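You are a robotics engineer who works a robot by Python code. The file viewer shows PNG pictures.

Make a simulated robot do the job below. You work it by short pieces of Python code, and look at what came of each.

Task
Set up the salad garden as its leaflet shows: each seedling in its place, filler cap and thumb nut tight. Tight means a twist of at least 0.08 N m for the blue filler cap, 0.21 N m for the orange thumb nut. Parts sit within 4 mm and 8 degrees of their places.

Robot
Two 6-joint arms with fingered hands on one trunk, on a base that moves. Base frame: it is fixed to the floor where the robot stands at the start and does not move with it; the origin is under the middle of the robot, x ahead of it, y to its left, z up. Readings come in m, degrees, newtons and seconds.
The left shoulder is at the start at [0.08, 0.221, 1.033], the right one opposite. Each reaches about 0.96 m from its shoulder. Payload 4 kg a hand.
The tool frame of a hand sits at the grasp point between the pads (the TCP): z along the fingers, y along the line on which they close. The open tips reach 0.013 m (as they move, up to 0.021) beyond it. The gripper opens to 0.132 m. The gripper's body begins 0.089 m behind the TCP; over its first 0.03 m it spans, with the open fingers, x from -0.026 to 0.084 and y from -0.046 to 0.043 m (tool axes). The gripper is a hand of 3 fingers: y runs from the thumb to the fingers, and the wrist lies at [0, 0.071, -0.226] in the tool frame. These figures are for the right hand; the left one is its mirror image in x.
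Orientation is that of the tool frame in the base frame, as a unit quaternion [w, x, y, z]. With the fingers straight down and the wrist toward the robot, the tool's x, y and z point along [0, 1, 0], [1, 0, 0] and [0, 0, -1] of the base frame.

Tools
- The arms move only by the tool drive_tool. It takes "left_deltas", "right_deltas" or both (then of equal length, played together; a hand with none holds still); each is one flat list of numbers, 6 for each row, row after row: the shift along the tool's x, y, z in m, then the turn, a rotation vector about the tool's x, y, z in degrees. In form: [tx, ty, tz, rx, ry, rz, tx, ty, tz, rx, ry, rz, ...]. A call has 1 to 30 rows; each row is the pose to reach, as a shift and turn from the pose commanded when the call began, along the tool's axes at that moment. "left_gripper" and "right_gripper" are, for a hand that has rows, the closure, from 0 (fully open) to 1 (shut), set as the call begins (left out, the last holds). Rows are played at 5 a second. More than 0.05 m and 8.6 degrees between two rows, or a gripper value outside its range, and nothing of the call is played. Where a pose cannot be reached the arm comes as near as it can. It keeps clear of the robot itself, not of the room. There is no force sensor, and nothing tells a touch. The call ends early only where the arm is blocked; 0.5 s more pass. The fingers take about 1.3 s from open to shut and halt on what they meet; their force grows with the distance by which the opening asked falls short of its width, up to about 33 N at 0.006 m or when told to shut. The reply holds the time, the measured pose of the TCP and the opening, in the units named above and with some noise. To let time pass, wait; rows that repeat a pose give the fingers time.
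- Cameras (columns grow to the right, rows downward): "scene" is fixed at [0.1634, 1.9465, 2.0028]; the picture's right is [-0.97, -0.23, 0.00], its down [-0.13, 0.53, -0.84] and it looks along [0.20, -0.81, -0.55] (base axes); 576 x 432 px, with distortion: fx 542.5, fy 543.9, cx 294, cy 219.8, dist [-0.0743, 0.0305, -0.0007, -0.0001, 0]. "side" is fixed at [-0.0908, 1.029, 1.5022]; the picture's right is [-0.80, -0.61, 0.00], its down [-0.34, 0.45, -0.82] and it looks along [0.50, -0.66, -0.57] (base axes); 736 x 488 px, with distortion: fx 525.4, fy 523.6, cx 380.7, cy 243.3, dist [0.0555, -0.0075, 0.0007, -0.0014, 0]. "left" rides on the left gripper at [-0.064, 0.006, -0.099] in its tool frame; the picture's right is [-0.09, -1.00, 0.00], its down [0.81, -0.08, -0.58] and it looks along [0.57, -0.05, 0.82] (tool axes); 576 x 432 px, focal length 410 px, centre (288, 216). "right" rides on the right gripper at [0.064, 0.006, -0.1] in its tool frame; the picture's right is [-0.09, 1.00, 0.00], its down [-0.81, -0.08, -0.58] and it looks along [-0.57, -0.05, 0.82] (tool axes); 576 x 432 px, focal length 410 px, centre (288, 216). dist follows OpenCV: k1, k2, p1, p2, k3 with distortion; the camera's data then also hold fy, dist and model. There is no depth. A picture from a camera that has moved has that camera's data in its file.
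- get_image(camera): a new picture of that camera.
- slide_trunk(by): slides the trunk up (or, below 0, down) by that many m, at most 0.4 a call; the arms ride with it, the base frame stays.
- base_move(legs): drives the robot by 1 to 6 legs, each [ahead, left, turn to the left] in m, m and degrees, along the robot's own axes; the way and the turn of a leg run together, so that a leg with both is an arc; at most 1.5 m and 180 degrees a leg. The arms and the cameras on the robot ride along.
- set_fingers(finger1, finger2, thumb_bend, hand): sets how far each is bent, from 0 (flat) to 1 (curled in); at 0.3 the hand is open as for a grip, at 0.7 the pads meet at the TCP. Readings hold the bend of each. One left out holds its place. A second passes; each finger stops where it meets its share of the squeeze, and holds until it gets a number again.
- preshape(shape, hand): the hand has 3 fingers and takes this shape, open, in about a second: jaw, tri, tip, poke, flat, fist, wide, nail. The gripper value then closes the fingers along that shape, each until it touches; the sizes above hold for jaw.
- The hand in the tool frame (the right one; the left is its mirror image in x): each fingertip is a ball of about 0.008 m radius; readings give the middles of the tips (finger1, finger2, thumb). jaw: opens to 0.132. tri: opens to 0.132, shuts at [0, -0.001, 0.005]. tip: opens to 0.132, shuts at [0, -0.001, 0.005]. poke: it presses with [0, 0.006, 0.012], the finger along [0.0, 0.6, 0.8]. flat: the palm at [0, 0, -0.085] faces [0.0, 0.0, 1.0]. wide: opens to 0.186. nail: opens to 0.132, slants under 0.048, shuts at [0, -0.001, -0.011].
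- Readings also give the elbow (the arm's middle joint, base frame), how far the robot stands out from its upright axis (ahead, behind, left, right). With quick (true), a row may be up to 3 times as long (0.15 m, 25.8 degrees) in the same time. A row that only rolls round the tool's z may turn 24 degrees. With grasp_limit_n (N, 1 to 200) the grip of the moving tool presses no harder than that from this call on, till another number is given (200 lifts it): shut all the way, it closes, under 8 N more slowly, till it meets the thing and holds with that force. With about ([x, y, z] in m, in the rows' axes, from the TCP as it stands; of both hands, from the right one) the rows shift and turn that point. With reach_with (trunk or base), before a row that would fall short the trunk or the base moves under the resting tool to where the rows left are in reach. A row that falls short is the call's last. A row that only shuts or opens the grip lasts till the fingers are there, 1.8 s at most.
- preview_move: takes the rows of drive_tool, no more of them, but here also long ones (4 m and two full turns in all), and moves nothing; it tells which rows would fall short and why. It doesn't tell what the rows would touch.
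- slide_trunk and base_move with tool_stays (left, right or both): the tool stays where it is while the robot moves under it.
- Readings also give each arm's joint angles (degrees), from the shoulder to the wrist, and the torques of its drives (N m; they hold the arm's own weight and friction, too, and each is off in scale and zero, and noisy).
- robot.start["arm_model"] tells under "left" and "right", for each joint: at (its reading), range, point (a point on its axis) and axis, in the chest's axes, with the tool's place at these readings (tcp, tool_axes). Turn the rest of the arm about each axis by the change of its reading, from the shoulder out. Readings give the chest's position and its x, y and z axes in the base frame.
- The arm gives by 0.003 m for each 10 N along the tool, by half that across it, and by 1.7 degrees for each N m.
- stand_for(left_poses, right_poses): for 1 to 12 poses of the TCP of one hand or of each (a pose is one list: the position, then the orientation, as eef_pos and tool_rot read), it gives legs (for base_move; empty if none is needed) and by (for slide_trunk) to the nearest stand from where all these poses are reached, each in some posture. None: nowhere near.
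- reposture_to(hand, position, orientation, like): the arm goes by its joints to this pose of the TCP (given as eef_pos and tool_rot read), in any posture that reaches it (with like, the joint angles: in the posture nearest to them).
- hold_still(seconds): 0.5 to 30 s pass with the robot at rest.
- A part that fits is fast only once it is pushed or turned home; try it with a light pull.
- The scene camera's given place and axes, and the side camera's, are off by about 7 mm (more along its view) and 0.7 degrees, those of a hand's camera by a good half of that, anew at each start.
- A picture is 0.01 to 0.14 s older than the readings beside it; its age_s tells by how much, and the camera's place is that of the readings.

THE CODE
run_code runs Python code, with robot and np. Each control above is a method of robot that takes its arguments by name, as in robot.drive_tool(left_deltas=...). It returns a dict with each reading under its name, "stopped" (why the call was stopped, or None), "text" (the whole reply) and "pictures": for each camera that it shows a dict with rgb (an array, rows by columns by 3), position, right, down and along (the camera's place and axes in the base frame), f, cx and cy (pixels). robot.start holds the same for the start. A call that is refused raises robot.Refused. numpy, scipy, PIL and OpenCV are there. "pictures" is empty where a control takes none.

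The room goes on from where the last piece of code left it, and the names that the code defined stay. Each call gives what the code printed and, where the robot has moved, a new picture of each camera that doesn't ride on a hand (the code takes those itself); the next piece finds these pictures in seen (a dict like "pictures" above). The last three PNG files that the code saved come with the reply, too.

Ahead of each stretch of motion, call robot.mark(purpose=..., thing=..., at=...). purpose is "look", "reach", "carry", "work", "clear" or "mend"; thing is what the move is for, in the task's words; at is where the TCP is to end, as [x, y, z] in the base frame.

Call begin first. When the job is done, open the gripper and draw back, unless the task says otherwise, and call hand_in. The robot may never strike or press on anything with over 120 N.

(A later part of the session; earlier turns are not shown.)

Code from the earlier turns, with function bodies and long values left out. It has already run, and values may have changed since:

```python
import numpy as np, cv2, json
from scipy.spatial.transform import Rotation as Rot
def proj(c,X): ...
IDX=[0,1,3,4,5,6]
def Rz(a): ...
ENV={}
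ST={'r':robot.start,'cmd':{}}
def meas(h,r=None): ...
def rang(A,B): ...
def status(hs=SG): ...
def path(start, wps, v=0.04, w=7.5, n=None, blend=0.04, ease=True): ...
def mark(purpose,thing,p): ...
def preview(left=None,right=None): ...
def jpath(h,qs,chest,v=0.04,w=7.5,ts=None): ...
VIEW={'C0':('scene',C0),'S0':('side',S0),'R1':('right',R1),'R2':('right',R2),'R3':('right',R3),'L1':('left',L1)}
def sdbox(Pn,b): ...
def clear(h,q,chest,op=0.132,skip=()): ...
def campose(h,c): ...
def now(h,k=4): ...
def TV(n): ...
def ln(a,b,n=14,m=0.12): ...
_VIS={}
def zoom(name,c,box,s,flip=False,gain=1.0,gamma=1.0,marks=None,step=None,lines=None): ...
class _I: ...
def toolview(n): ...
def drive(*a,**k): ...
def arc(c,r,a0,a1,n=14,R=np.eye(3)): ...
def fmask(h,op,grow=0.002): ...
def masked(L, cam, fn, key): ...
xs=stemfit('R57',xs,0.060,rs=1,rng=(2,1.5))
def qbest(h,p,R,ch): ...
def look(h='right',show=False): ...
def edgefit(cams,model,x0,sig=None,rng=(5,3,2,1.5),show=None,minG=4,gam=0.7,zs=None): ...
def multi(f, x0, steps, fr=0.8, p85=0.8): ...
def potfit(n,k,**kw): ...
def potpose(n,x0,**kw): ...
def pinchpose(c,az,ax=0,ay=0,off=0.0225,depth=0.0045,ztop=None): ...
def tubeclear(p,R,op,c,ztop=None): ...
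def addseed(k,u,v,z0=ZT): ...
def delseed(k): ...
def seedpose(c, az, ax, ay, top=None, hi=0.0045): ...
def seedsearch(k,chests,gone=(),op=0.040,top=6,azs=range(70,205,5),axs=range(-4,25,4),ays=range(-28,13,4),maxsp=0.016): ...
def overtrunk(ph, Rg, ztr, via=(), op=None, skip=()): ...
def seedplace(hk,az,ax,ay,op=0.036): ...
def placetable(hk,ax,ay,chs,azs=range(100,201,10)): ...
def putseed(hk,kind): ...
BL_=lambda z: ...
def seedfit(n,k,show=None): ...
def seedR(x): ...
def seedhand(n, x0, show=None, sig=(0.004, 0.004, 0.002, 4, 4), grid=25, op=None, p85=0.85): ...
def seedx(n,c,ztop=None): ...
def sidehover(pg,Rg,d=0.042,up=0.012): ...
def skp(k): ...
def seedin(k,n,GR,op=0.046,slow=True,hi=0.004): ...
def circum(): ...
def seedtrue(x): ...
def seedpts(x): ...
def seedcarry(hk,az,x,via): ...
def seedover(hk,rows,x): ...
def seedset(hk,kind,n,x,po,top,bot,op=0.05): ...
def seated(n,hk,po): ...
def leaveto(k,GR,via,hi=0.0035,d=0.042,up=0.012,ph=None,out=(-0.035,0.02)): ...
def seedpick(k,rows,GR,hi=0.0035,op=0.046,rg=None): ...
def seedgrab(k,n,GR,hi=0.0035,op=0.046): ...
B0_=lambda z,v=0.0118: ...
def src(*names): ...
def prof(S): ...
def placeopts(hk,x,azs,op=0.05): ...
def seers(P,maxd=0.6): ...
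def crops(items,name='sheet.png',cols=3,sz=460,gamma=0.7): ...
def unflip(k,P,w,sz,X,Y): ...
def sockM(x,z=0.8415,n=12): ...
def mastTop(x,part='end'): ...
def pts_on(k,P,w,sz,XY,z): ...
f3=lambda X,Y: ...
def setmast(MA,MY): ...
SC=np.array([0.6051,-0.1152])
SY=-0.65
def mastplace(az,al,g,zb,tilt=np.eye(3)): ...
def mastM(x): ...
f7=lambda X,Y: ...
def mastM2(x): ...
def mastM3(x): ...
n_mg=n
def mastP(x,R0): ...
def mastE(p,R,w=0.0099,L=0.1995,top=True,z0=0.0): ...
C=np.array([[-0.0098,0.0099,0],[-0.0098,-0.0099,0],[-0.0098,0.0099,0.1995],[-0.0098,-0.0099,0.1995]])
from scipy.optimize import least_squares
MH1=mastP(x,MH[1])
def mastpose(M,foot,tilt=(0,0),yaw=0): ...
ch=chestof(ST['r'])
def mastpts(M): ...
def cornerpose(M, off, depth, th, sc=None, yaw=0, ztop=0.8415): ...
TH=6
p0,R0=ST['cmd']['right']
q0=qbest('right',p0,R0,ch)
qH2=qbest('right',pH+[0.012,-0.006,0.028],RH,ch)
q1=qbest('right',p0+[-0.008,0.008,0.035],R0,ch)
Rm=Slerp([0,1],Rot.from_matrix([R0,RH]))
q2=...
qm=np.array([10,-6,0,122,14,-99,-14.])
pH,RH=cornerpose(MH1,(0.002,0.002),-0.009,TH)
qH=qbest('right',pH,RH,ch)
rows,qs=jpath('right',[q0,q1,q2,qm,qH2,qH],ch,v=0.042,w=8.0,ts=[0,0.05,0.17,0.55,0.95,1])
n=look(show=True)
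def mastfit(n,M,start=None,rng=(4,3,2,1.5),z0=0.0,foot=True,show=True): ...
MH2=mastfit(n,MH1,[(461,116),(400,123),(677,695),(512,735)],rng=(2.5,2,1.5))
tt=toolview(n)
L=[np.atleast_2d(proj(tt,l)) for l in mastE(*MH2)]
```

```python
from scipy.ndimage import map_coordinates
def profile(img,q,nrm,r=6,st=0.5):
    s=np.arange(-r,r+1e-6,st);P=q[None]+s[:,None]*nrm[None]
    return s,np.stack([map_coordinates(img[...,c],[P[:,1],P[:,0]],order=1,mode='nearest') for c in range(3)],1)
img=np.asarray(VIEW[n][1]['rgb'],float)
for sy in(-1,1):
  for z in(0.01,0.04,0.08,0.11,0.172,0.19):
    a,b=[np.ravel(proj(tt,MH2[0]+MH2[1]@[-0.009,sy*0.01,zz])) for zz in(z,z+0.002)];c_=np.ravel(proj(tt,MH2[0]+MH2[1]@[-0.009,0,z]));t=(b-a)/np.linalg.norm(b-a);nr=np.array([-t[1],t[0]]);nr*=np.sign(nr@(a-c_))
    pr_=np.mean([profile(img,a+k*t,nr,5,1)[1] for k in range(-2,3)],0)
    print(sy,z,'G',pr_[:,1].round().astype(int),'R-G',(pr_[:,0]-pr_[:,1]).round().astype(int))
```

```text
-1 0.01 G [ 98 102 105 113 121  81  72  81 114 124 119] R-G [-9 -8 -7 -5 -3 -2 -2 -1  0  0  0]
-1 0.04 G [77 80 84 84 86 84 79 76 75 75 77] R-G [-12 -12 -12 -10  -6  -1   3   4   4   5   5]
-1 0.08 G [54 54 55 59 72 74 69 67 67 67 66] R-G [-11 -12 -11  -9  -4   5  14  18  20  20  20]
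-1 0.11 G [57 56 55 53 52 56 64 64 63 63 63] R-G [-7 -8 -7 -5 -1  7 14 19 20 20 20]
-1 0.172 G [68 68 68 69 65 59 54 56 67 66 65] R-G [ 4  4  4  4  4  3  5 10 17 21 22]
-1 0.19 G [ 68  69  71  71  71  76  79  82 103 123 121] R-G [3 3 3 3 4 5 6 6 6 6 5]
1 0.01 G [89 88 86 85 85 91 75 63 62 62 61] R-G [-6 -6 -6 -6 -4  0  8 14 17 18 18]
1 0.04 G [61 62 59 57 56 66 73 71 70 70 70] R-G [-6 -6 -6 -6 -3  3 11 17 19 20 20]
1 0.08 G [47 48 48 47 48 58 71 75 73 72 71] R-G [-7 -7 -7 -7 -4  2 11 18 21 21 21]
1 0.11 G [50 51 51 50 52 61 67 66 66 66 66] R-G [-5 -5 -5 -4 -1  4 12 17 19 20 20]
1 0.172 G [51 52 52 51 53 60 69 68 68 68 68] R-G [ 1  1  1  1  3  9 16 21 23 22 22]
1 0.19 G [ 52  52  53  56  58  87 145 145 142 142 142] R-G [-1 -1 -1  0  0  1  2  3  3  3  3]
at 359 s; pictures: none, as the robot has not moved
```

```python
def silpts(n,M,zs,r=4.5):
    # outline points of the mast's two long sides: where the colour is half way from the background's to the first plateau
    img=np.asarray(VIEW[n][1]['rgb'],float);tt=toolview(n);out=[]
    for sy in(-1,1):
        for z in zs:
            a,b=[np.ravel(proj(tt,M[0]+M[1]@[-0.009,sy*0.01,zz])) for zz in(z,z+0.002)];c_=np.ravel(proj(tt,M[0]+M[1]@[-0.009,0,z]));t=(b-a)/np.linalg.norm(b-a);nr=np.array([-t[1],t[0]]);nr*=np.sign(nr@(a-c_))
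            if not(8<a[1]<424):continue
            s=profile(img,a,nr,6,0.25)[0];P=np.mean([profile(img,a+k*t,nr,6,0.25)[1] for k in range(-2,3)],0);ch_=P[:,0]-P[:,1];lum=P.mean(1)
            bg=ch_[-4:].mean()
            f=ch_ if bg>13 else (lum if lum[-4:].mean()>lum[:6].mean()+35 and lum[-8:].std()<4 else None)
            if f is None: continue
            g=np.convolve(np.gradient(f),np.ones(5)/5,'same');g[:5]=0;g[-4:]=0;i=g.argmax()
            if f[-4:].mean()-f[:8].mean()<12:continue
            j=slice(max(i-5,0),i+6);w=np.clip(g[j]-0.4*g[i],0,None);out.append((sy,z,*(a+nr*(w@s[j]/w.sum()))))
    return np.array(out)
def mastsil(M,sy,z,o,r=0.001):
    oc=M[1].T@(o-M[0]);best=None
    for sx in(-1,1):
        c=np.array([sx*(0.01-r),sy*(0.01-r)]);d=c-oc[:2];nn=np.array([-d[1],d[0]])/np.linalg.norm(d);nn*=np.sign(nn[1]*sy);e=c+r*nn;ang=sy*(e[1]-oc[1])/(e[0]-oc[0])
        if best is None or ang>best[0]:best=(ang,e)
    return M[0]+np.c_[np.tile(best[1],(len(z),1)),z]@M[1].T
def linedist(q,a,b): t=(b-a)/np.linalg.norm(b-a);return (q-a)@np.array([-t[1],t[0]])
def endpts(n,M,z,xo,sign,k=14,r=3):
    img=np.asarray(VIEW[n][1]['rgb'],float);tt=toolview(n);out=[]
    a,b=proj(tt,M[0]+np.array([[xo,-0.0075,z],[xo,0.0075,z]])@M[1].T);t=(b-a)/np.linalg.norm(b-a);nr=np.array([-t[1],t[0]])
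    for f in np.linspace(0,1,k):
        q=a+f*(b-a);s=profile(img,q,nr,r,0.25)[0];P=np.mean([profile(img,q+j*t,nr,r,0.25)[1] for j in(-1,0,1)],0)
        if sign=='peak': l=P.mean(1);w=np.clip(l-0.5*(l.max()+l.min()),0,None)
        else: g=np.linalg.norm(np.gradient(P,axis=0),axis=1);g=np.convolve(g,np.ones(3)/3,'same');i=g.argmax();w=np.clip(g-0.5*g[i],0,None)*(abs(np.arange(len(g))-i)<6)
        out.append(q+nr*(w@s/w.sum()))
    return np.array(out)
def mastfit2(n,M,zs=None,foot=True,prior=None):
    tt=toolview(n);o=tt['position'];zs=np.r_[np.arange(0.03,0.125,0.004),np.arange(0.168,0.197,0.002)] if zs is None else zs
    for it in range(2):
        S=silpts(n,M,zs);F=endpts(n,M,0.0003,-0.0097,'g') if foot else None;T=endpts(n,M,0.1995,-0.0097,'peak',r=5)
        def res(x):
            Mx=mastP(x,M[1]);r=[]
            for sy in(-1,1):
                a,b=proj(tt,mastsil(Mx,sy,np.array([0,0.19]),o));r.append(linedist(S[S[:,0]==sy,2:],a,b))
            for Q,z,w in((F,0.0003,1),(T,0.1996,0.6)):
                if Q is not None: a,b=proj(tt,Mx[0]+np.array([[-0.0097,-0.01,z],[-0.0097,0.01,z]])@Mx[1].T);r.append(w*linedist(Q,a,b))
            pr=[x[5]*0.02] if prior is None else np.r_[(x[:3]-prior[0])*300,np.degrees(Rot.from_matrix(prior[1].T@Mx[1]).as_rotvec())*0.3]
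            return np.concatenate(r+[pr])
        s=least_squares(res,np.r_[M[0],0,0,0],x_scale=[1e-3]*3+[1]*3,loss='soft_l1',f_scale=0.3);M=mastP(s.x,M[1])
    sd=np.sqrt(np.diag(np.linalg.inv(s.jac.T@s.jac)))*0.25
    print('n',(S[:,0]<0).sum(),(S[:,0]>0).sum(),'p85',np.percentile(np.abs(s.fun),85).round(2),'sd',(sd*[1e3,1e3,1e3,1,1,1]).round(2),'foot',M[0].round(4),'up',M[1][:,2].round(4),'x',M[1][:,0].round(4))
    print('tips',[(M[1].T@(np.array(t)-M[0])*1000).round(1) for t in ST['r']['right_fingertips']]);return M
MH3=mastfit2(n,MH2);mastfit2(n_mg,MH1,zs=np.r_[np.arange(0.01,0.125,0.004),np.arange(0.168,0.197,0.002)]);
def sockfit(n,M,x0=None):
    tv=TV(n);tt=toolview(n);hull=cv2.convexHull(np.atleast_2d(proj(tt,mastpts(M)[:40])).astype(np.float32));fm=fmask('right',0.018,0.002)
    m=lambda q:fm(q)|np.array([cv2.pointPolygonTest(hull,(float(u),float(v)),True)>-2.5 for u,v in q])
    def mod(x):
        R=Rz(x[2]);c=np.r_[x[:2],x[3]];a,b=0.0103,0.0143;Q=lambda p,q,k=12:ln(c+R@np.r_[p,0],c+R@np.r_[q,0],k,0.06)
        return [Q((-a,-a),(-a,a)),Q((b,-b),(b,b)),Q((-b+0.002,-b),(b,-b)),Q((-b+0.002,b),(b,b)),Q((-b+0.0012,-0.10),(-b+0.0012,-b),30),Q((-b+0.0012,b),(-b+0.0012,0.13),30)]
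    _VIS.clear();x=edgefit([tv],lambda x,i:masked(mod(x[:4]+[0,0,0,0])[:4]+[l+[x[4],0,0] for l in mod(x)[4:]],tv,m,'s'),np.r_[SC,SY,0.8415,0] if x0 is None else x0,rng=(4,3,2,1.5),minG=2,sig=[0.005,0.005,2,0.0004,0.002]);return x
xs=sockfit(n,MH3)
def maststate(n,M,xs):
    p,R=campose('right',VIEW[n][1]);f=p+R@M[0];Rw=R@M[1];Rs=Rz(xs[2]);c=np.r_[xs[:2],xs[3]]
    cs={k:(Rs.T@(f+Rw@[a*0.01,b*0.01,0]-c)*1000).round(1).tolist() for k,a,b in(('farL',1,1),('farR',1,-1),('nearL',-1,1),('nearR',-1,-1))}
    rv=np.degrees(Rot.from_matrix(Rs.T@Rw).as_rotvec());print('corners',cs,'centre',(Rs.T@(f-c)*1000).round(1),'rot',rv.round(2));return f,Rw
maststate(n,MH3,xs);
```

```text
n 30 39 p85 0.3 sd [0.07 0.08 0.06 0.01 0.03 0.49] foot [-0.1372  0.0108  0.0485] up [ 0.9544 -0.0763 -0.2885] x [ 0.2846 -0.0577  0.9569]
tips [array([  0.7, -14.2, 153.7]), array([ -6.6, -16.5, 131.4]), array([ -2.9,  15.2, 145.5])]
Traceback (most recent call last):
  File "code236", line 48, in <module>
    MH3=mastfit2(n,MH2);mastfit2(n_mg,MH1,zs=np.r_[np.arange(0.01,0.125,0.004),np.arange(0.168,0.197,0.002)]);
                        ~~~~~~~~^^^^^^^^^^^^^^^^^^^^^^^^^^^^^^^^^^^^^^^^^^^^^^^^^^^^^^^^^^^^^^^^^^^^^^^^^^^^^
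  File "code236", line 44, in mastfit2
    s=least_squares(res,np.r_[M[0],0,0,0],x_scale=[1e-3]*3+[1]*3,loss='soft_l1',f_scale=0.3);M=mastP(s.x,M[1])
  File "code236", line 39, in res
    a,b=proj(tt,mastsil(Mx,sy,np.array([0,0.19]),o));r.append(linedist(S[S[:,0]==sy,2:],a,b))
                                                                         ~^^^^^
IndexError: too many indices for array: array is 1-dimensional, but 2 were indexed
at 359 s; pictures: none, as the robot has not moved
```

```python
def sockfit(n,M,x0=None):
    tv=TV(n);tt=toolview(n);hull=cv2.convexHull(np.atleast_2d(proj(tt,mastpts(M)[:40])).astype(np.float32));fm=fmask('right',0.018,0.002)
    m=lambda q:fm(q)|np.array([cv2.pointPolygonTest(hull,(float(u),float(v)),True)>-2.5 for u,v in q])
    def mod(x):
        R=Rz(x[2]);c=np.r_[x[:2],x[3]];a,b=0.0103,0.0143;Q=lambda p,q,k=12:ln(c+R@np.r_[p,0],c+R@np.r_[q,0],k,0.06)
        return [Q((-a,-a),(-a,a)),Q((b,-b),(b,b)),Q((-b+0.003,-b),(b,-b)),Q((-b+0.003,b),(b,b)),Q((-b+x[4],-0.08),(-b+x[4],-b),30),Q((-b+x[4],b),(-b+x[4],0.13),30)]
    _VIS.clear();x=edgefit([tv],lambda x,i:masked(mod(x),tv,m,'s'),np.r_[SC,SY,0.8415,0.001] if x0 is None else x0,rng=(4,3,2,1.5),minG=2,sig=[0.005,0.005,2,0.001,0.002])
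    sockfit.L=[np.atleast_2d(proj(tv,l)) for l in mod(x)];return x
def maststate(n,M,xs):
    p,R=campose('right',VIEW[n][1]);f=p+R@M[0];Rw=R@M[1];Rs=Rz(xs[2]);c=np.r_[xs[:2],xs[3]]
    cs={k:(Rs.T@(f+Rw@[a*0.01,b*0.01,0]-c)*1000).round(1).tolist() for k,a,b in(('farL',1,1),('farR',1,-1),('nearL',-1,1),('nearR',-1,-1))}
    rv=np.degrees(Rot.from_matrix(Rs.T@Rw).as_rotvec());print('corners',cs,'centre',(Rs.T@(f-c)*1000).round(1),'rot',rv.round(2));return f,Rw
def mastshow(n,M,name='o.png',lines=True):
    tt=toolview(n);u,v=np.ravel(proj(tt,M[0]))
    L=[proj(tt,mastsil(M,sy,np.array([0,0.012]),tt['position'])) for sy in(-1,1)]+[proj(tt,M[0]+np.array([[-0.0097,-0.01,0.0003],[-0.0097,0.01,0.0003]])@M[1].T)]+sockfit.L
    zoom(name,VIEW[n][1],(u-45,v-30,u+45,v+45),11,flip=True,gamma=0.9,lines=L if lines else None)
xs=sockfit(n,MH3);maststate(n,MH3,xs);mastshow(n,MH3);n_h=n
```

```text
fit n 79 / 80 med px 0.21 p85 0.27 x [ 0.604  -0.1135 -0.5924  0.8415  0.0011]
corners {'farL': [11.0, 14.7, 10.5], 'farR': [11.6, -5.2, 11.5], 'nearL': [-8.9, 14.2, 11.8], 'nearR': [-8.3, -5.7, 12.8]} centre [ 1.3  4.5 11.6] rot [-2.9   3.79  1.62]
at 359 s; pictures: o.png
```

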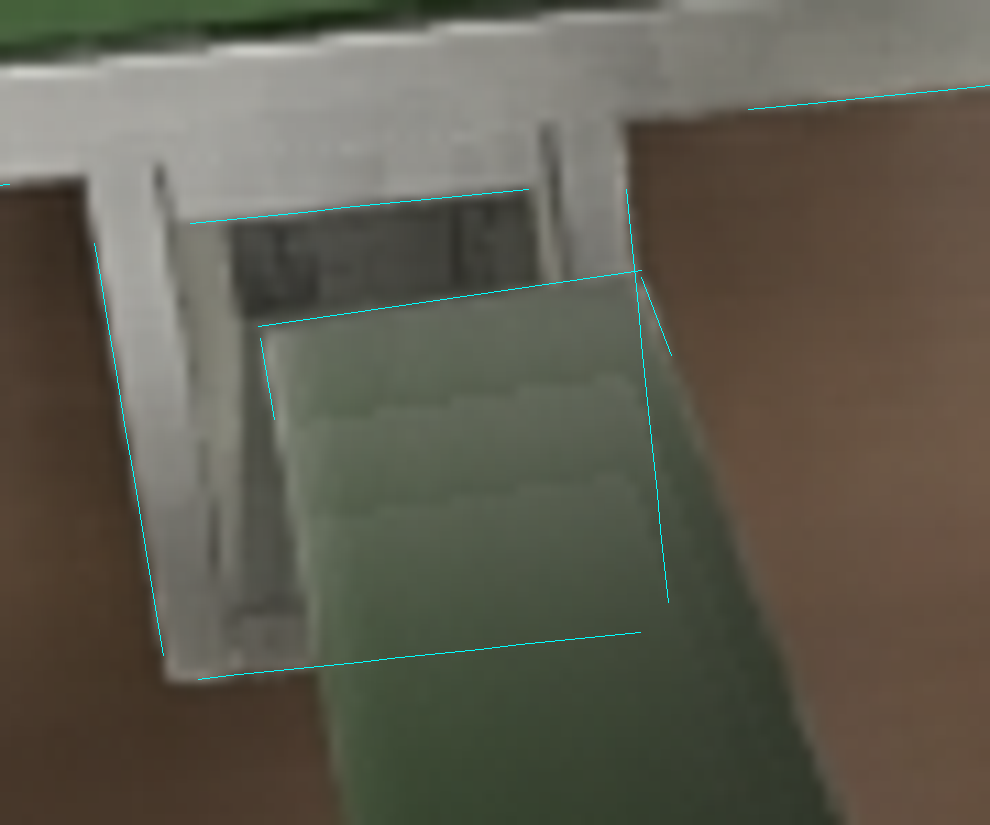

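```python
def reseeR(n): h=VIEW[n][0];ST['cmd'][h]=campose(h,VIEW[n][1])
def cpose(M,xs,off,depth,th,yaw=0):
    Rw=Rot.from_rotvec(np.radians([-th[0],th[1],0])).as_matrix()@Rz(xs[2]+yaw)
    c=np.r_[xs[:2],xs[3]-depth]+Rz(xs[2])@[0.0103-off[0],0.0103-off[1],0];foot=c-Rw@[0.01,0.01,0];R=Rw@M[1].T;return foot-R@M[0],R
reseeR(n);p0,R0=ST['cmd']['right'];pt,Rt=cpose(MH3,xs,(0.0022,0.0022),-0.001,(5.5,5.5));print((pt-p0)*1000,rang(R0,Rt))
rows=path((p0,R0),[(pt+[0,0,0.004],Rt),(pt,Rt)],v=0.004,w=2,blend=0.001);print(len(rows))
drive(right=rows);status(['right']);n=look(show=True);MH4=mastfit2(n,MH3);xs=sockfit(n,MH4,xs);maststate(n,MH4,xs);mastshow(n,MH4)
```

```text
[ 1.1358  0.4804 -9.3841] 3.5196812888199314
4
right p [ 0.6102 -0.1023  0.9902] err mm [ 0.7 -1.   0.7] rot [-0.   0.   0.2] open 0.0175 q [-21.2, -38.6, 0.0, 133.8, 34.9, -27.9, 66.7]
t 360.6 stopped None chest [0.1862 0.0114 1.399 ]
n 35 36 p85 0.49 sd [0.08 0.09 0.07 0.02 0.04 0.52] foot [-0.1376  0.0108  0.048 ] up [ 0.9555 -0.0766 -0.285 ] x [ 0.2817 -0.0516  0.9581]
tips [array([  0.8, -14.2, 153.8]), array([ -6.1, -15.2, 131.8]), array([ -3. ,  15.1, 145.6])]
fit n 72 / 77 med px 0.2 p85 0.3 x [ 0.6035 -0.1134 -0.5241  0.8417  0.001 ]
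corners {'farL': [8.2, 8.0, 0.2], 'farR': [8.2, -11.9, 2.1], 'nearL': [-11.7, 8.1, 2.1], 'nearR': [-11.7, -11.8, 4.1]} centre [-1.8 -1.9  2.1] rot [-5.55  5.7  -0.12]
at 361 s; pictures: scene, side, last.png, o.png
```

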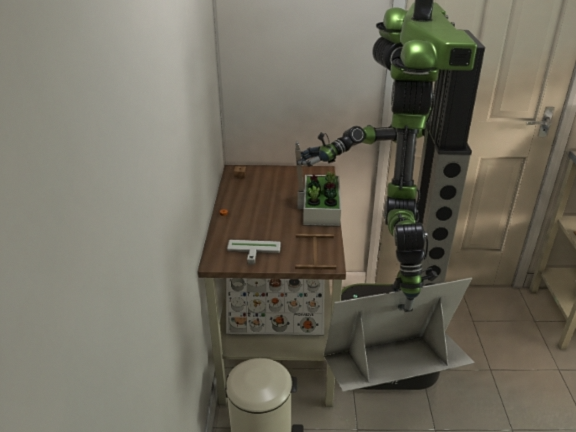

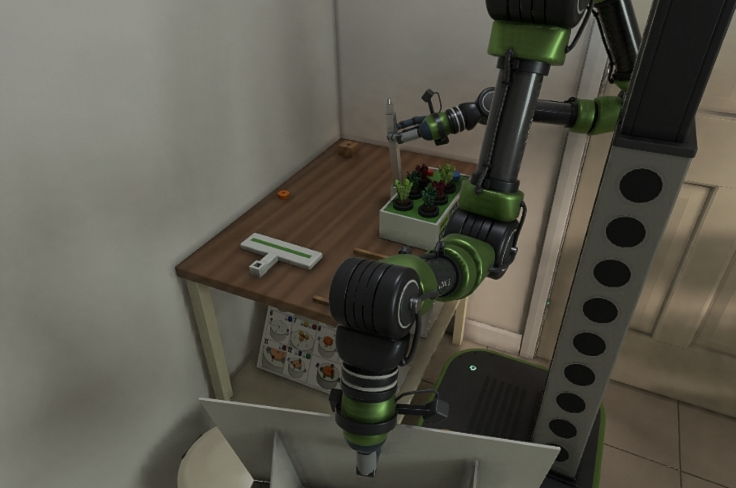

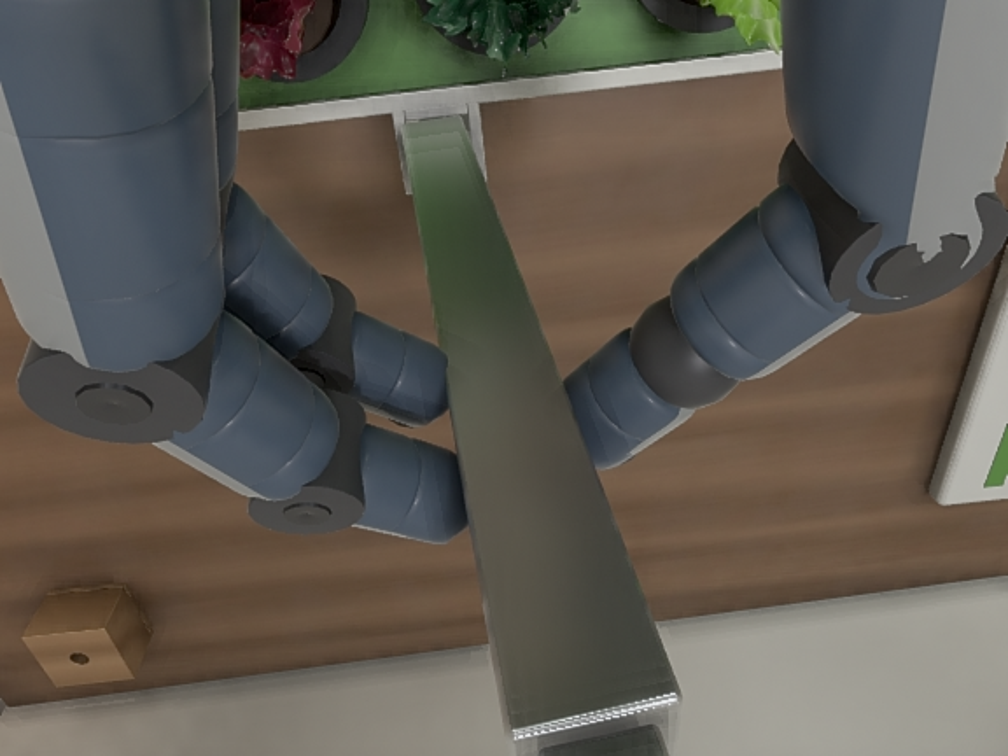

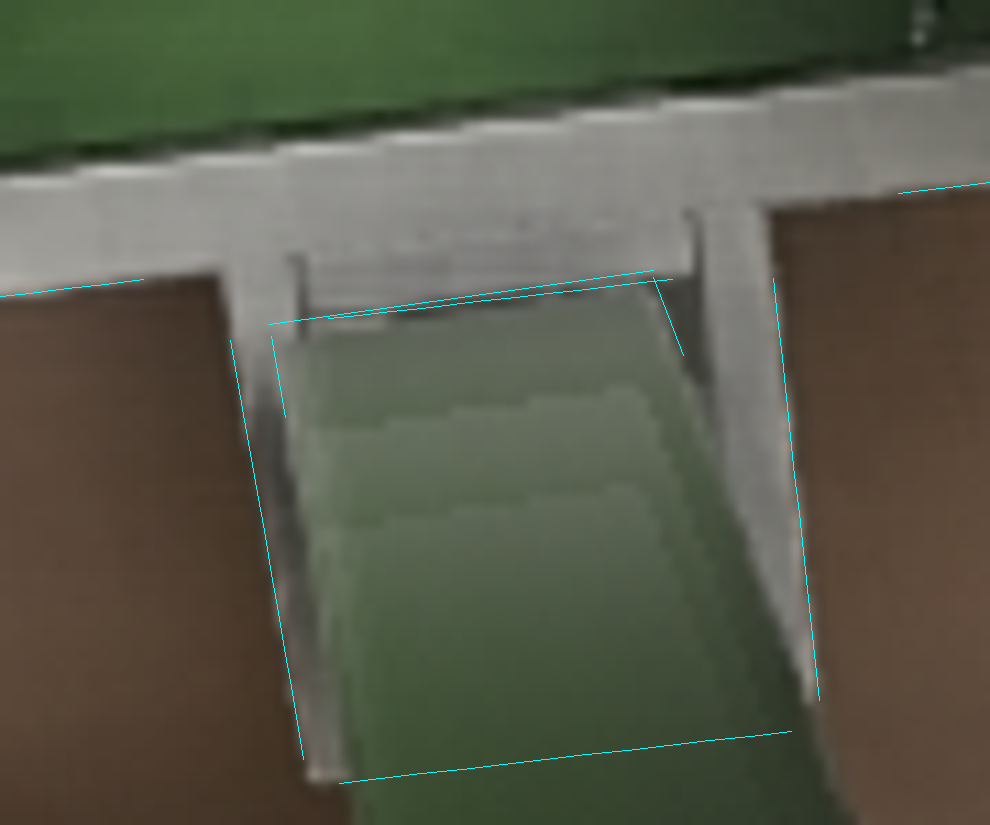

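```python
maststate(n,MH3,xs);reseeR(n)
rows=[cpose(MH3,xs,o,d,(t,t)) for o,d,t in(((0.0015,0.0019),0.0008,5.5),((0.0007,0.0009),0.0015,5.5),((-0.0002,-0.0002),0.002,5.5),((-0.0007,-0.0007),0.003,5.2),((-0.0006,-0.0006),0.0045,4.5))]
drive(right=rows);status(['right']);print(ST['r']['right_fingertips'],ST['r']['right_joint torques'] if 'right_joint torques' in ST['r'] else [k for k in ST['r'] if 'torq' in k]);n=look(show=True)
MH4=mastfit2(n,MH3,foot=False,prior=MH3);xs=sockfit(n,MH4,xs);maststate(n,MH4,xs);mastshow(n,MH4)
```

```text
corners {'farL': [8.7, 8.0, 0.3], 'farR': [8.9, -11.9, 2.2], 'nearL': [-11.2, 8.0, 2.2], 'nearR': [-11.0, -11.9, 4.1]} centre [-1.2 -1.9  2.2] rot [-5.53  5.51  0.23]
right p [ 0.6096 -0.103   0.9846] err mm [ 0.4 -2.   0.4] rot [ 0.   0.  -0.1] open 0.0175 q [-21.3, -38.9, 0.0, 132.3, 38.2, -25.1, 63.5]
t 362.2 stopped None chest [0.1859 0.0113 1.399 ]
[[0.0109, 0.0131, 0.0053], [-0.012, 0.0161, 0.005], [-0.0006, -0.0153, 0.0032]] [-0.31, -0.99, 1.77, 8.34, -0.3, 1.25, -0.37]
n 28 38 p85 0.21 sd [0.12 0.12 0.26 0.02 0.09 0.6 ] foot [-0.1371  0.0106  0.0488] up [ 0.9543 -0.077  -0.2887] x [ 0.2839 -0.0683  0.9564]
tips [array([  0.2, -14.5, 153.6]), array([ -6.8, -15.3, 131.6]), array([ -3.1,  15. , 145.5])]
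fit n 83 / 89 med px 0.22 p85 0.42 x [ 0.6038 -0.1146 -0.6401  0.8422 -0.0021]
corners {'farL': [14.0, 10.2, -4.0], 'farR': [14.2, -9.7, -2.4], 'nearL': [-6.0, 10.1, -2.5], 'nearR': [-5.7, -9.8, -0.9]} centre [ 4.1  0.2 -2.4] rot [-4.74  4.3   0.52]
at 362 s; pictures: scene, side, last.png, o.png
```

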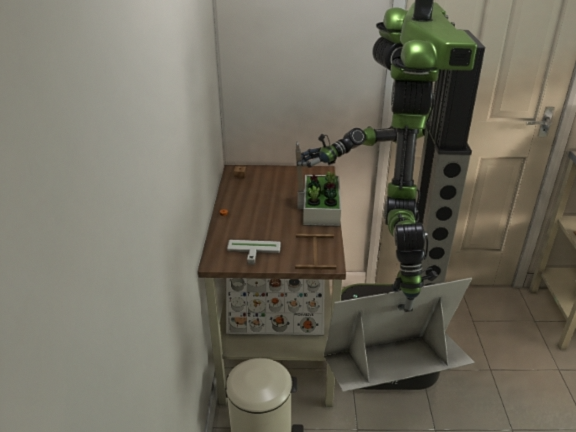

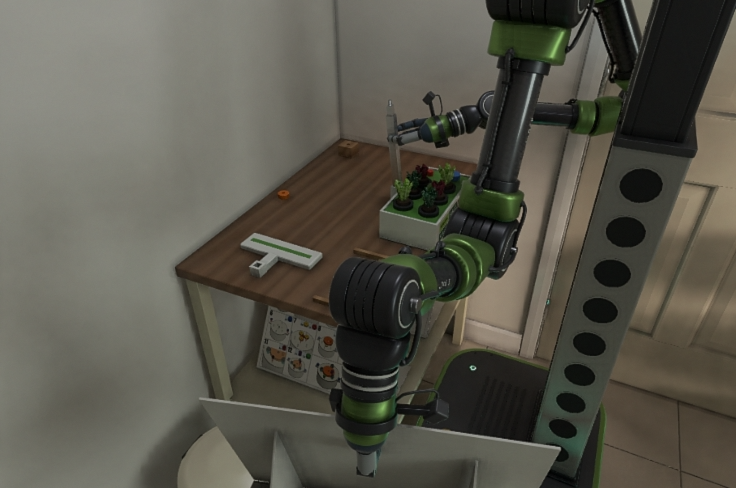

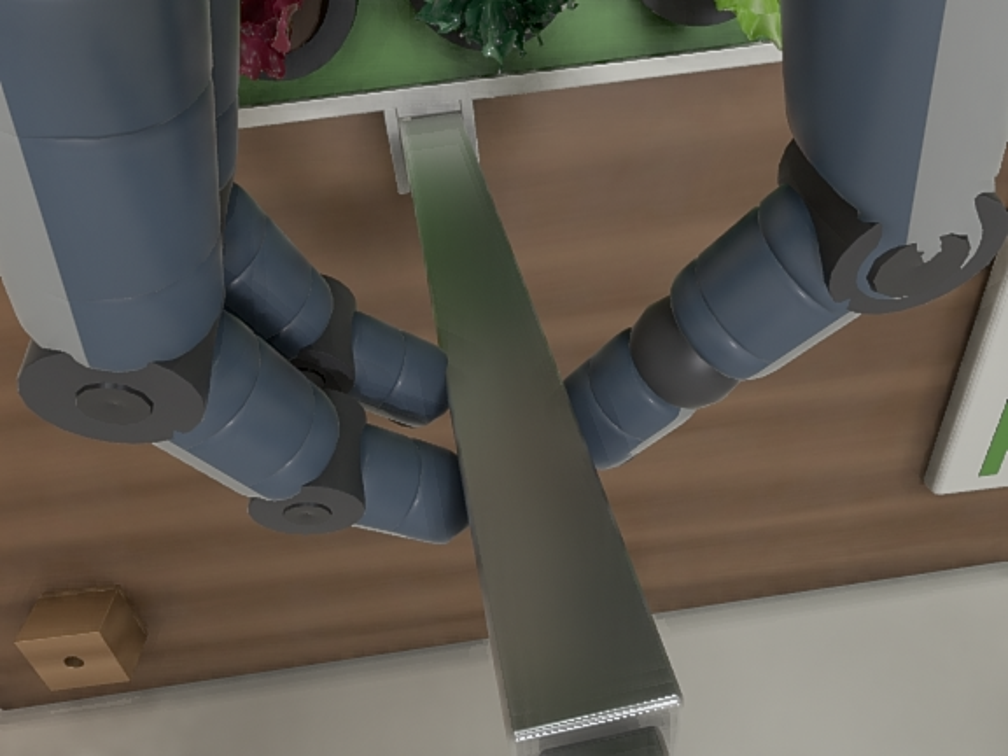

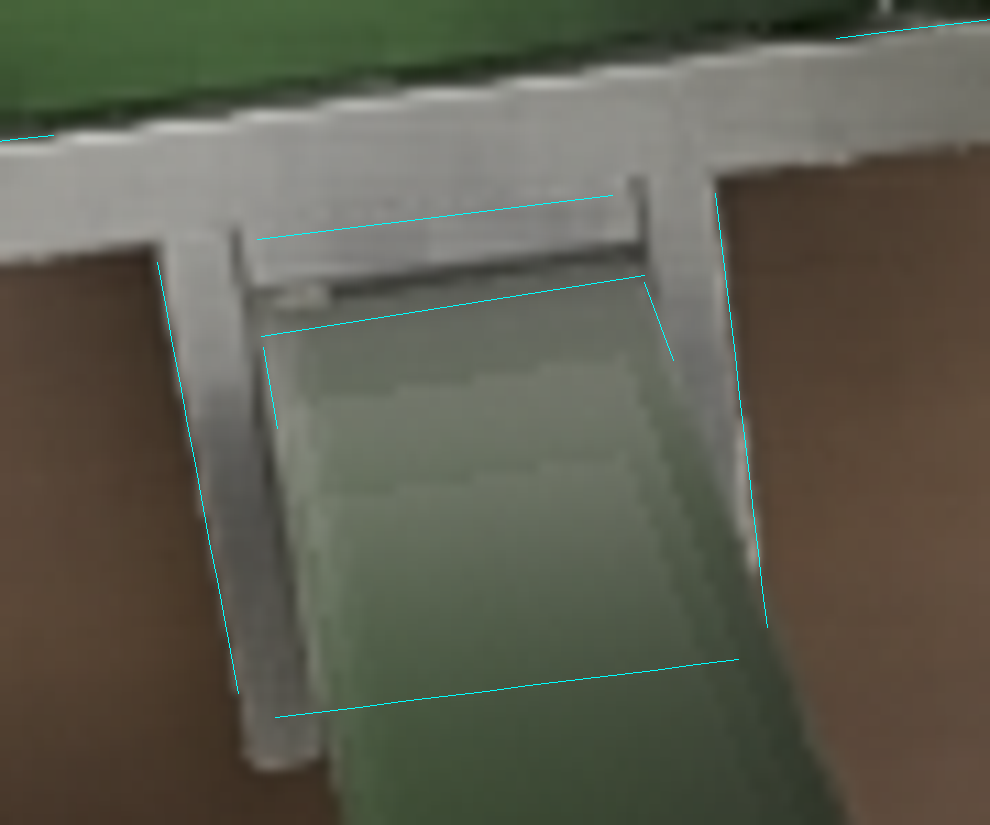

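```python
xs=sockfit(n,MH4,[0.6065,-0.1146,-0.6,0.8415,0.001]);maststate(n,MH4,xs);mastshow(n,MH4)
print('campose',campose('right',VIEW[n][1])[0],'meas',meas('right')[0],'now',now('right',6)[0])
ks=[k for k in VIEW if k[0]=='R'][-3:];print(ks)
def holderpos(k):
    tv=TV(k);return edgefit([tv],lambda x,i:[arc(np.r_[x[:2],0.794],x[2],0,360,24)],[0.896,-0.384,0.005],rng=(6,4,3,2,1.5),minG=2)
def lampend(k):
    tv=TV(k);return edgefit([tv],lambda x,i:[ln([x[0],x[1]-0.005,0.777],[x[0],x[1]+0.005,0.777],6),ln([x[0],x[1]-0.006,0.777],[x[0]-0.08,x[1]-0.006,0.777],14)],[0.859,0.186],rng=(6,4,3,2,1.5),minG=2)
for k in ks: print(k,campose('right',VIEW[k][1])[0]);holderpos(k);lampend(k)
```

```text
fit n 77 / 82 med px 0.2 p85 0.35 x [ 0.6061 -0.1147 -0.6077  0.8422  0.0013]
corners {'farL': [11.7, 10.3, -4.0], 'farR': [11.9, -9.6, -2.3], 'nearL': [-8.3, 10.2, -2.5], 'nearR': [-8.0, -9.7, -0.8]} centre [ 1.8  0.3 -2.4] rot [-4.74  4.3   0.48]
campose [ 0.6119 -0.1026  0.9852] meas [ 0.6096 -0.103   0.9846] now [ 0.6119 -0.1026  0.9852]
['R141', 'R142', 'R143']
R141 [ 0.6083 -0.1017  0.9989]
fit n 24 / 24 med px 0.09 p85 0.19 x [ 0.8981 -0.3851  0.0054]
fit n 20 / 20 med px 0.26 p85 0.47 x [0.8636 0.1854]
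R142 [ 0.6098 -0.1013  0.989 ]
fit n 24 / 24 med px 0.15 p85 0.34 x [ 0.8957 -0.3828  0.0055]
fit n 14 / 20 med px 0.15 p85 0.32 x [0.8616 0.1845]
R143 [ 0.6119 -0.1026  0.9852]
fit n 24 / 24 med px 0.19 p85 0.32 x [ 0.9006 -0.3866  0.0055]
fit n 16 / 20 med px 0.21 p85 0.32 x [0.8662 0.1837]
at 362 s; pictures: o.png
```

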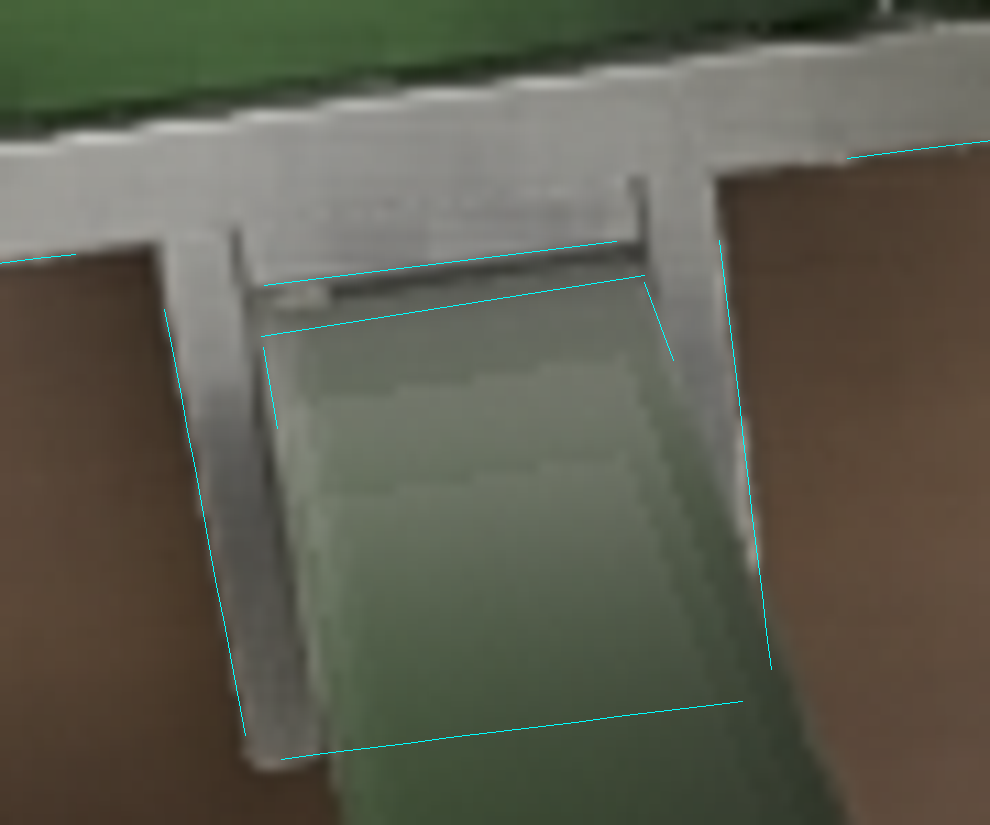

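```python
def fpose(M,xs,off,depth,th,yaw=0):
    Rw=Rot.from_rotvec(np.radians([-th,th,0])).as_matrix()@Rz(xs[2]+yaw);foot=np.r_[xs[:2],xs[3]-depth]+np.r_[off,0];R=Rw@M[1].T;return foot-R@M[0],R
reseeR(n)
rows=[fpose(MH3,xs,np.array(o)/1000,d/1000,t) for o,d,t in(((1.4,0.4),3.6,3.6),((1.0,0.3),5.2,2.5),((0.6,0.2),7.5,1.5),((0.3,0.1),11,0.7),((0.1,0),16,0.2),((0,0),21,0),((0,0),24,0))]
T0=np.array(ST['r']['right_joint torques'])
drive(right=rows);status(['right']);print(ST['r']['right_fingertips'],np.array(ST['r']['right_joint torques']));n=look(show=True)
MH4=mastfit2(n,MH3,zs=np.r_[np.arange(0.045,0.125,0.004),np.arange(0.168,0.197,0.002)],foot=False,prior=MH3);xs=sockfit(n,MH4,xs-[0.001,0,0,0,0]);maststate(n,MH4,xs);mastshow(n,MH4)
```

```text
right p [ 0.5975 -0.1152  0.9631] err mm [-1.9 -0.6 -0.9] rot [-0.2  0.3 -0.2] open 0.0175 q [-16.3, -41.8, 0.0, 126.4, 75.7, -21.4, 25.9]
t 363.9 stopped None chest [0.186  0.0113 1.399 ]
[[0.0109, 0.0131, 0.0053], [-0.012, 0.0161, 0.005], [-0.0006, -0.0153, 0.0032]] [-1.33 -1.95  1.84  8.43  0.06  0.55 -0.41]
n 25 34 p85 0.29 sd [0.16 0.13 0.34 0.02 0.12 0.59] foot [-0.1369  0.0096  0.05  ] up [ 0.9526 -0.0718 -0.2956] x [ 0.2894 -0.0855  0.9534]
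tips [array([ -0.1, -14.6, 153.7]), array([ -7.3, -15.4, 131.8]), array([ -3. ,  14.8, 145.5])]
fit n 64 / 67 med px 0.21 p85 0.3 x [ 0.6041 -0.1149 -0.5752  0.8407  0.0012]
corners {'farL': [10.8, 10.6, -22.6], 'farR': [11.3, -9.4, -22.6], 'nearL': [-9.2, 10.1, -22.7], 'nearR': [-8.7, -9.9, -22.6]} centre [  1.1   0.4 -22.6] rot [-0.01 -0.11  1.44]
at 364 s; pictures: scene, side, last.png, o.png
```

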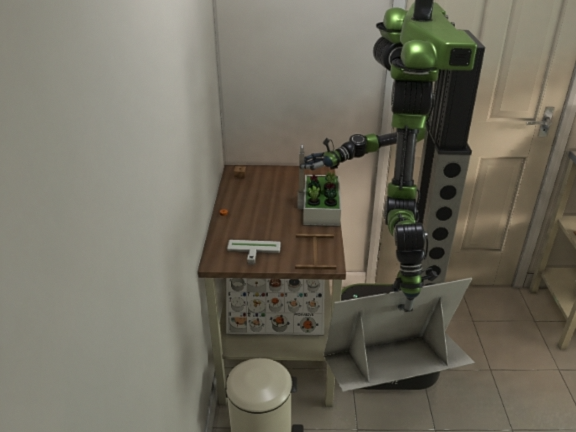

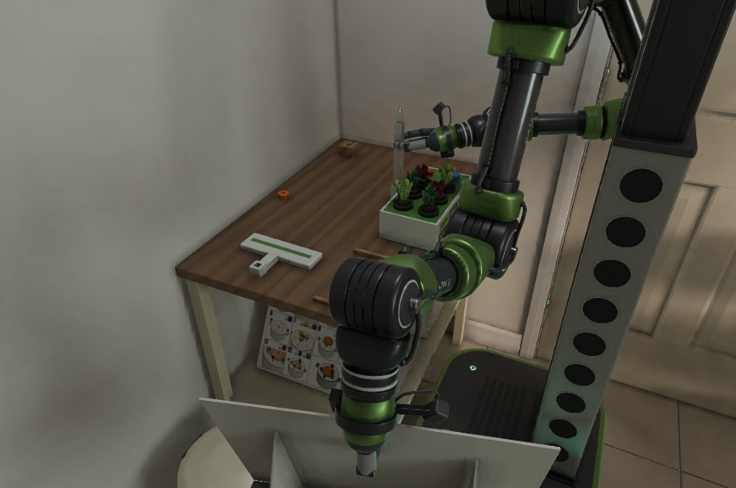

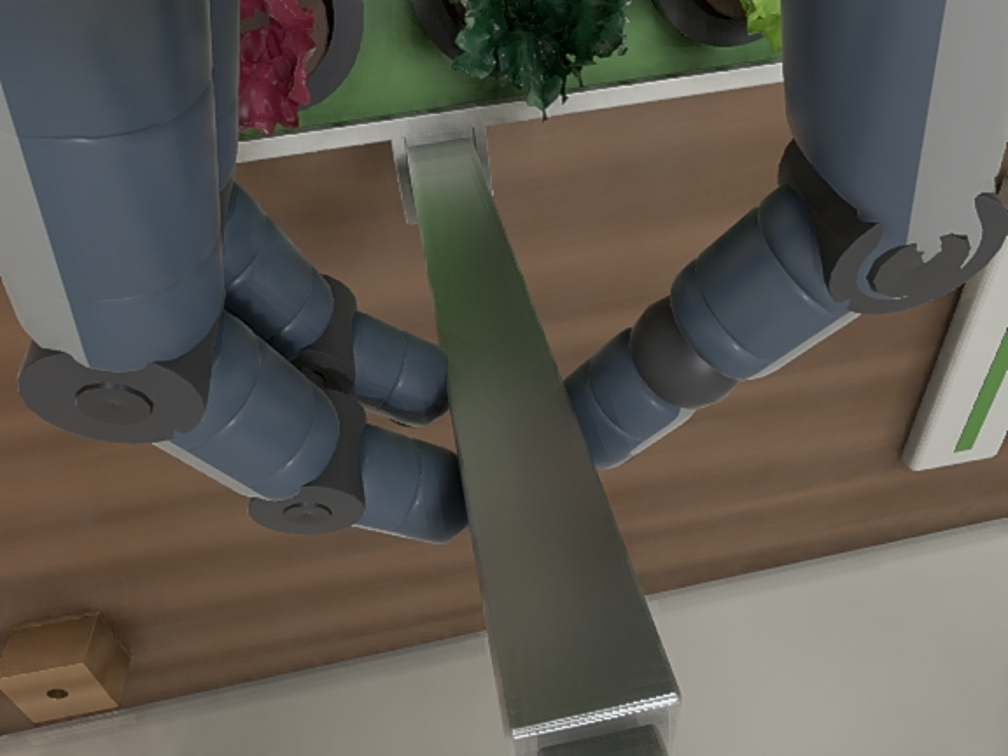

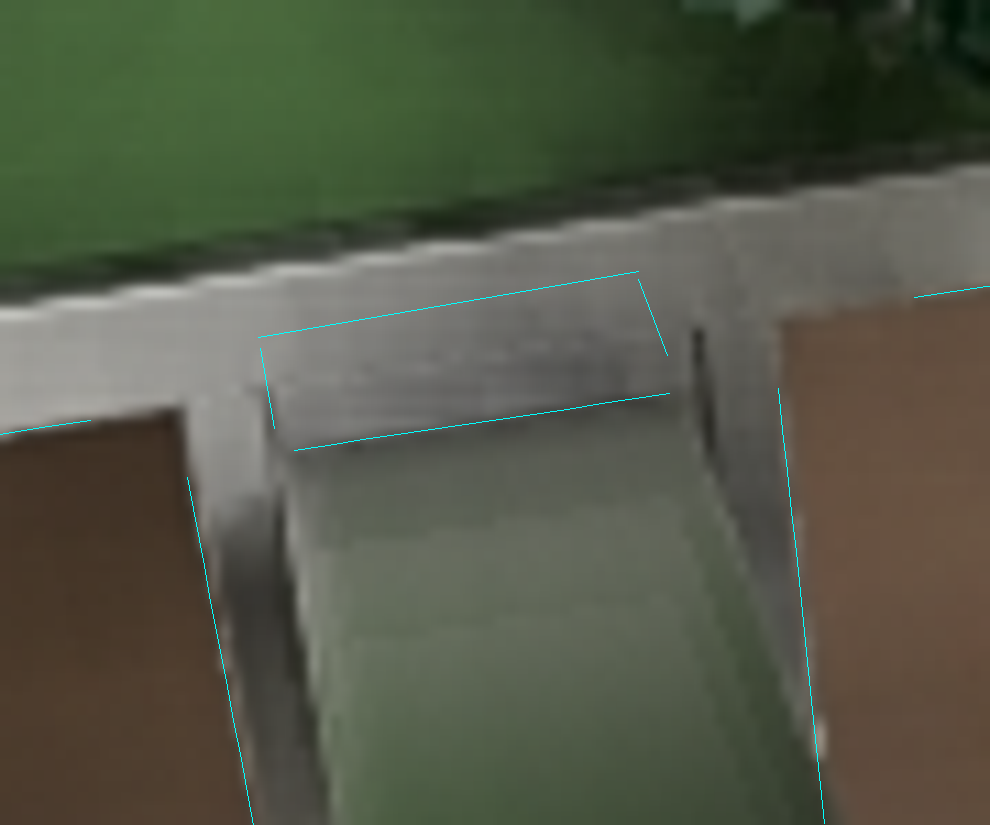

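```python
reseeR(n);p0,R0=ST['cmd']['right']
mark('work','mast',p0-[0,0,0.040])
rows=[(p0+[0,0,-d],R0) for d in(0.004,0.012,0.021,0.029,0.035,0.0385,0.0405)]
drive(right=rows);status(['right']);print(ST['r']['right_fingertips'],np.array(ST['r']['right_joint torques']));n=look(show=True)
MH5=mastfit2(n,MH4,zs=np.r_[np.arange(0.075,0.125,0.003),np.arange(0.168,0.197,0.002)],foot=False,prior=MH4);xs=sockfit(n,MH5,xs);maststate(n,MH5,xs);
```

```text
right p [ 0.5963 -0.1152  0.9248] err mm [-1.4 -0.2  1.3] rot [ 0.  -0.1 -0.1] open 0.0177 q [-16.8, -40.2, 0.0, 119.0, 91.2, -20.3, 9.4]
t 365.7 stopped None chest [0.1849 0.0121 1.4003]
[[0.0106, 0.0141, 0.0043], [-0.012, 0.0161, 0.005], [-0.0006, -0.0153, 0.0032]] [-1.73 -4.63  1.85  6.07  0.06 -0.05  0.16]
n 20 32 p85 0.28 sd [0.18 0.14 0.39 0.03 0.14 0.48] foot [-0.1365  0.0103  0.0503] up [ 0.9509 -0.0783 -0.2994] x [ 0.2922 -0.0912  0.952 ]
tips [array([ -1.2, -15.8, 153.3]), array([ -7.3, -15.5, 131.5]), array([ -2.8,  14.6, 145.3])]
fit n 45 / 49 med px 0.21 p85 0.48 x [ 0.6051 -0.1136 -0.5497  0.84    0.0013]
corners {'farL': [10.8, 10.9, -60.9], 'farR': [11.5, -9.1, -60.9], 'nearL': [-9.1, 10.3, -61.1], 'nearR': [-8.5, -9.7, -61.1]} centre [  1.2   0.6 -61. ] rot [-0.25 -0.58  1.84]
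at 366 s; pictures: scene, side, last.png
```

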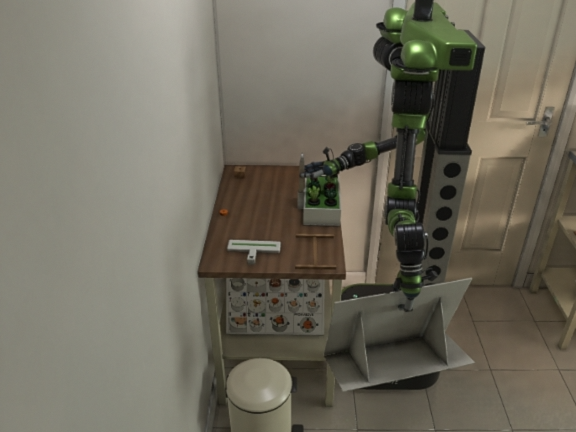

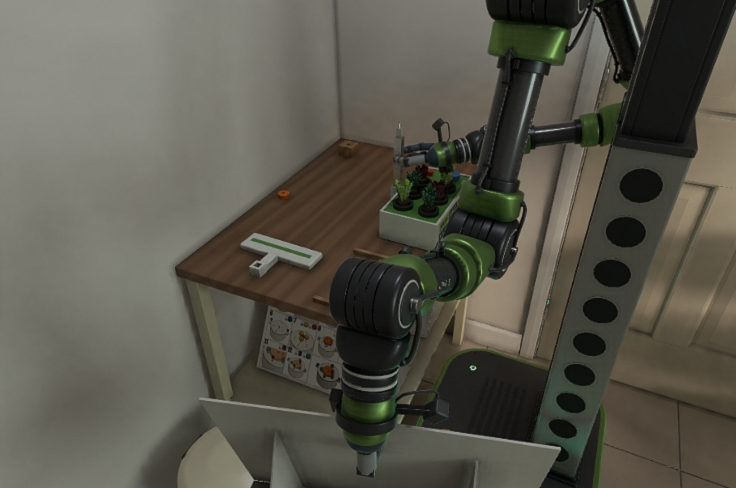

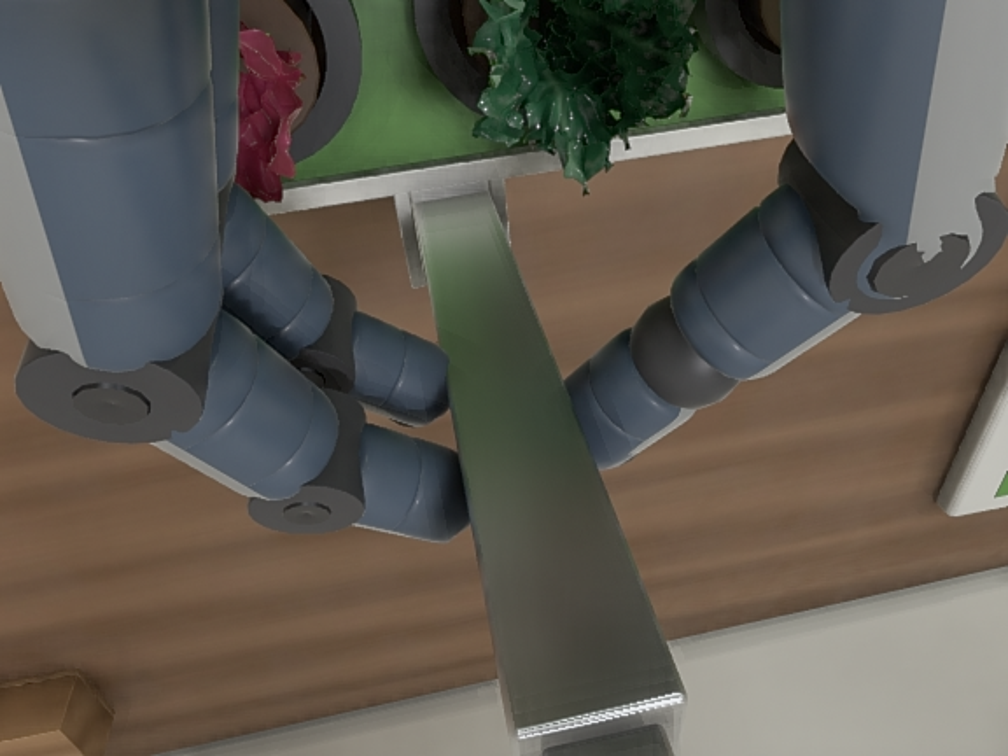

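```python
n_a=n;p0,R0=ST['cmd']['right']
drive(right=[(p0+[0,0,-0.002],R0),(p0+[0,0,-0.004],R0)]);status(['right']);print(ST['r']['right_fingertips'],np.array(ST['r']['right_joint torques']));n=look(show=True)
MH6=mastfit2(n,MH5,zs=np.r_[np.arange(0.075,0.125,0.003),np.arange(0.168,0.197,0.002)],foot=False,prior=MH5);xs=sockfit(n,MH6,xs);maststate(n,MH6,xs);
def rimdepth(n,M):
    # where the socket's near rim cuts the mast's face
    tt=toolview(n);img=np.asarray(VIEW[n][1]['rgb'],float).mean(2);zs=np.arange(0.05,0.075,0.0001)
    f=np.mean([map_coordinates(img,proj(tt,M[0]+np.c_[np.full(len(zs),-0.0103),np.full(len(zs),y),zs]@M[1].T)[:,::-1].T,order=1) for y in np.linspace(-0.006,0.006,9)],0)
    g=np.convolve(-np.gradient(f),np.ones(9)/9,'same');g[:8]=0;g[-8:]=0;w=np.clip(g-0.6*g.max(),0,None);return w@zs/w.sum()
print(rimdepth(n_a,MH5),rimdepth(n,MH6))
```

```text
right p [ 0.5964 -0.1138  0.9247] err mm [-1.3  1.1  5.2] rot [-0.  -0.6  0.1] open 0.0178 q [-16.9, -39.9, 0.0, 118.6, 92.1, -20.2, 8.2]
t 366.3 stopped None chest [0.1843 0.0113 1.3993]
[[0.0106, 0.0141, 0.0043], [-0.012, 0.0161, 0.005], [-0.0006, -0.0153, 0.0032]] [-1.66 -5.12  2.03  2.13  0.18 -0.28  0.75]
n 20 32 p85 0.26 sd [0.19 0.14 0.42 0.03 0.15 0.49] foot [-0.1366  0.0105  0.0488] up [ 0.954  -0.0791 -0.2893] x [ 0.282  -0.0921  0.955 ]
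tips [array([ -1.3, -15.7, 153. ]), array([ -7.2, -15.4, 131.1]), array([ -2.8,  14.7, 144.9])]
fit n 52 / 54 med px 0.21 p85 0.66 x [ 0.6055 -0.1145 -0.5856  0.8407  0.0014]
corners {'farL': [10.4, 10.8, -60.0], 'farR': [11.1, -9.2, -59.8], 'nearL': [-9.6, 10.1, -60.1], 'nearR': [-8.9, -9.9, -59.9]} centre [  0.7   0.5 -60. ] rot [-0.38 -0.26  1.94]
0.05972484445200136 0.05889779523886335
at 366 s; pictures: scene, side, last.png
```

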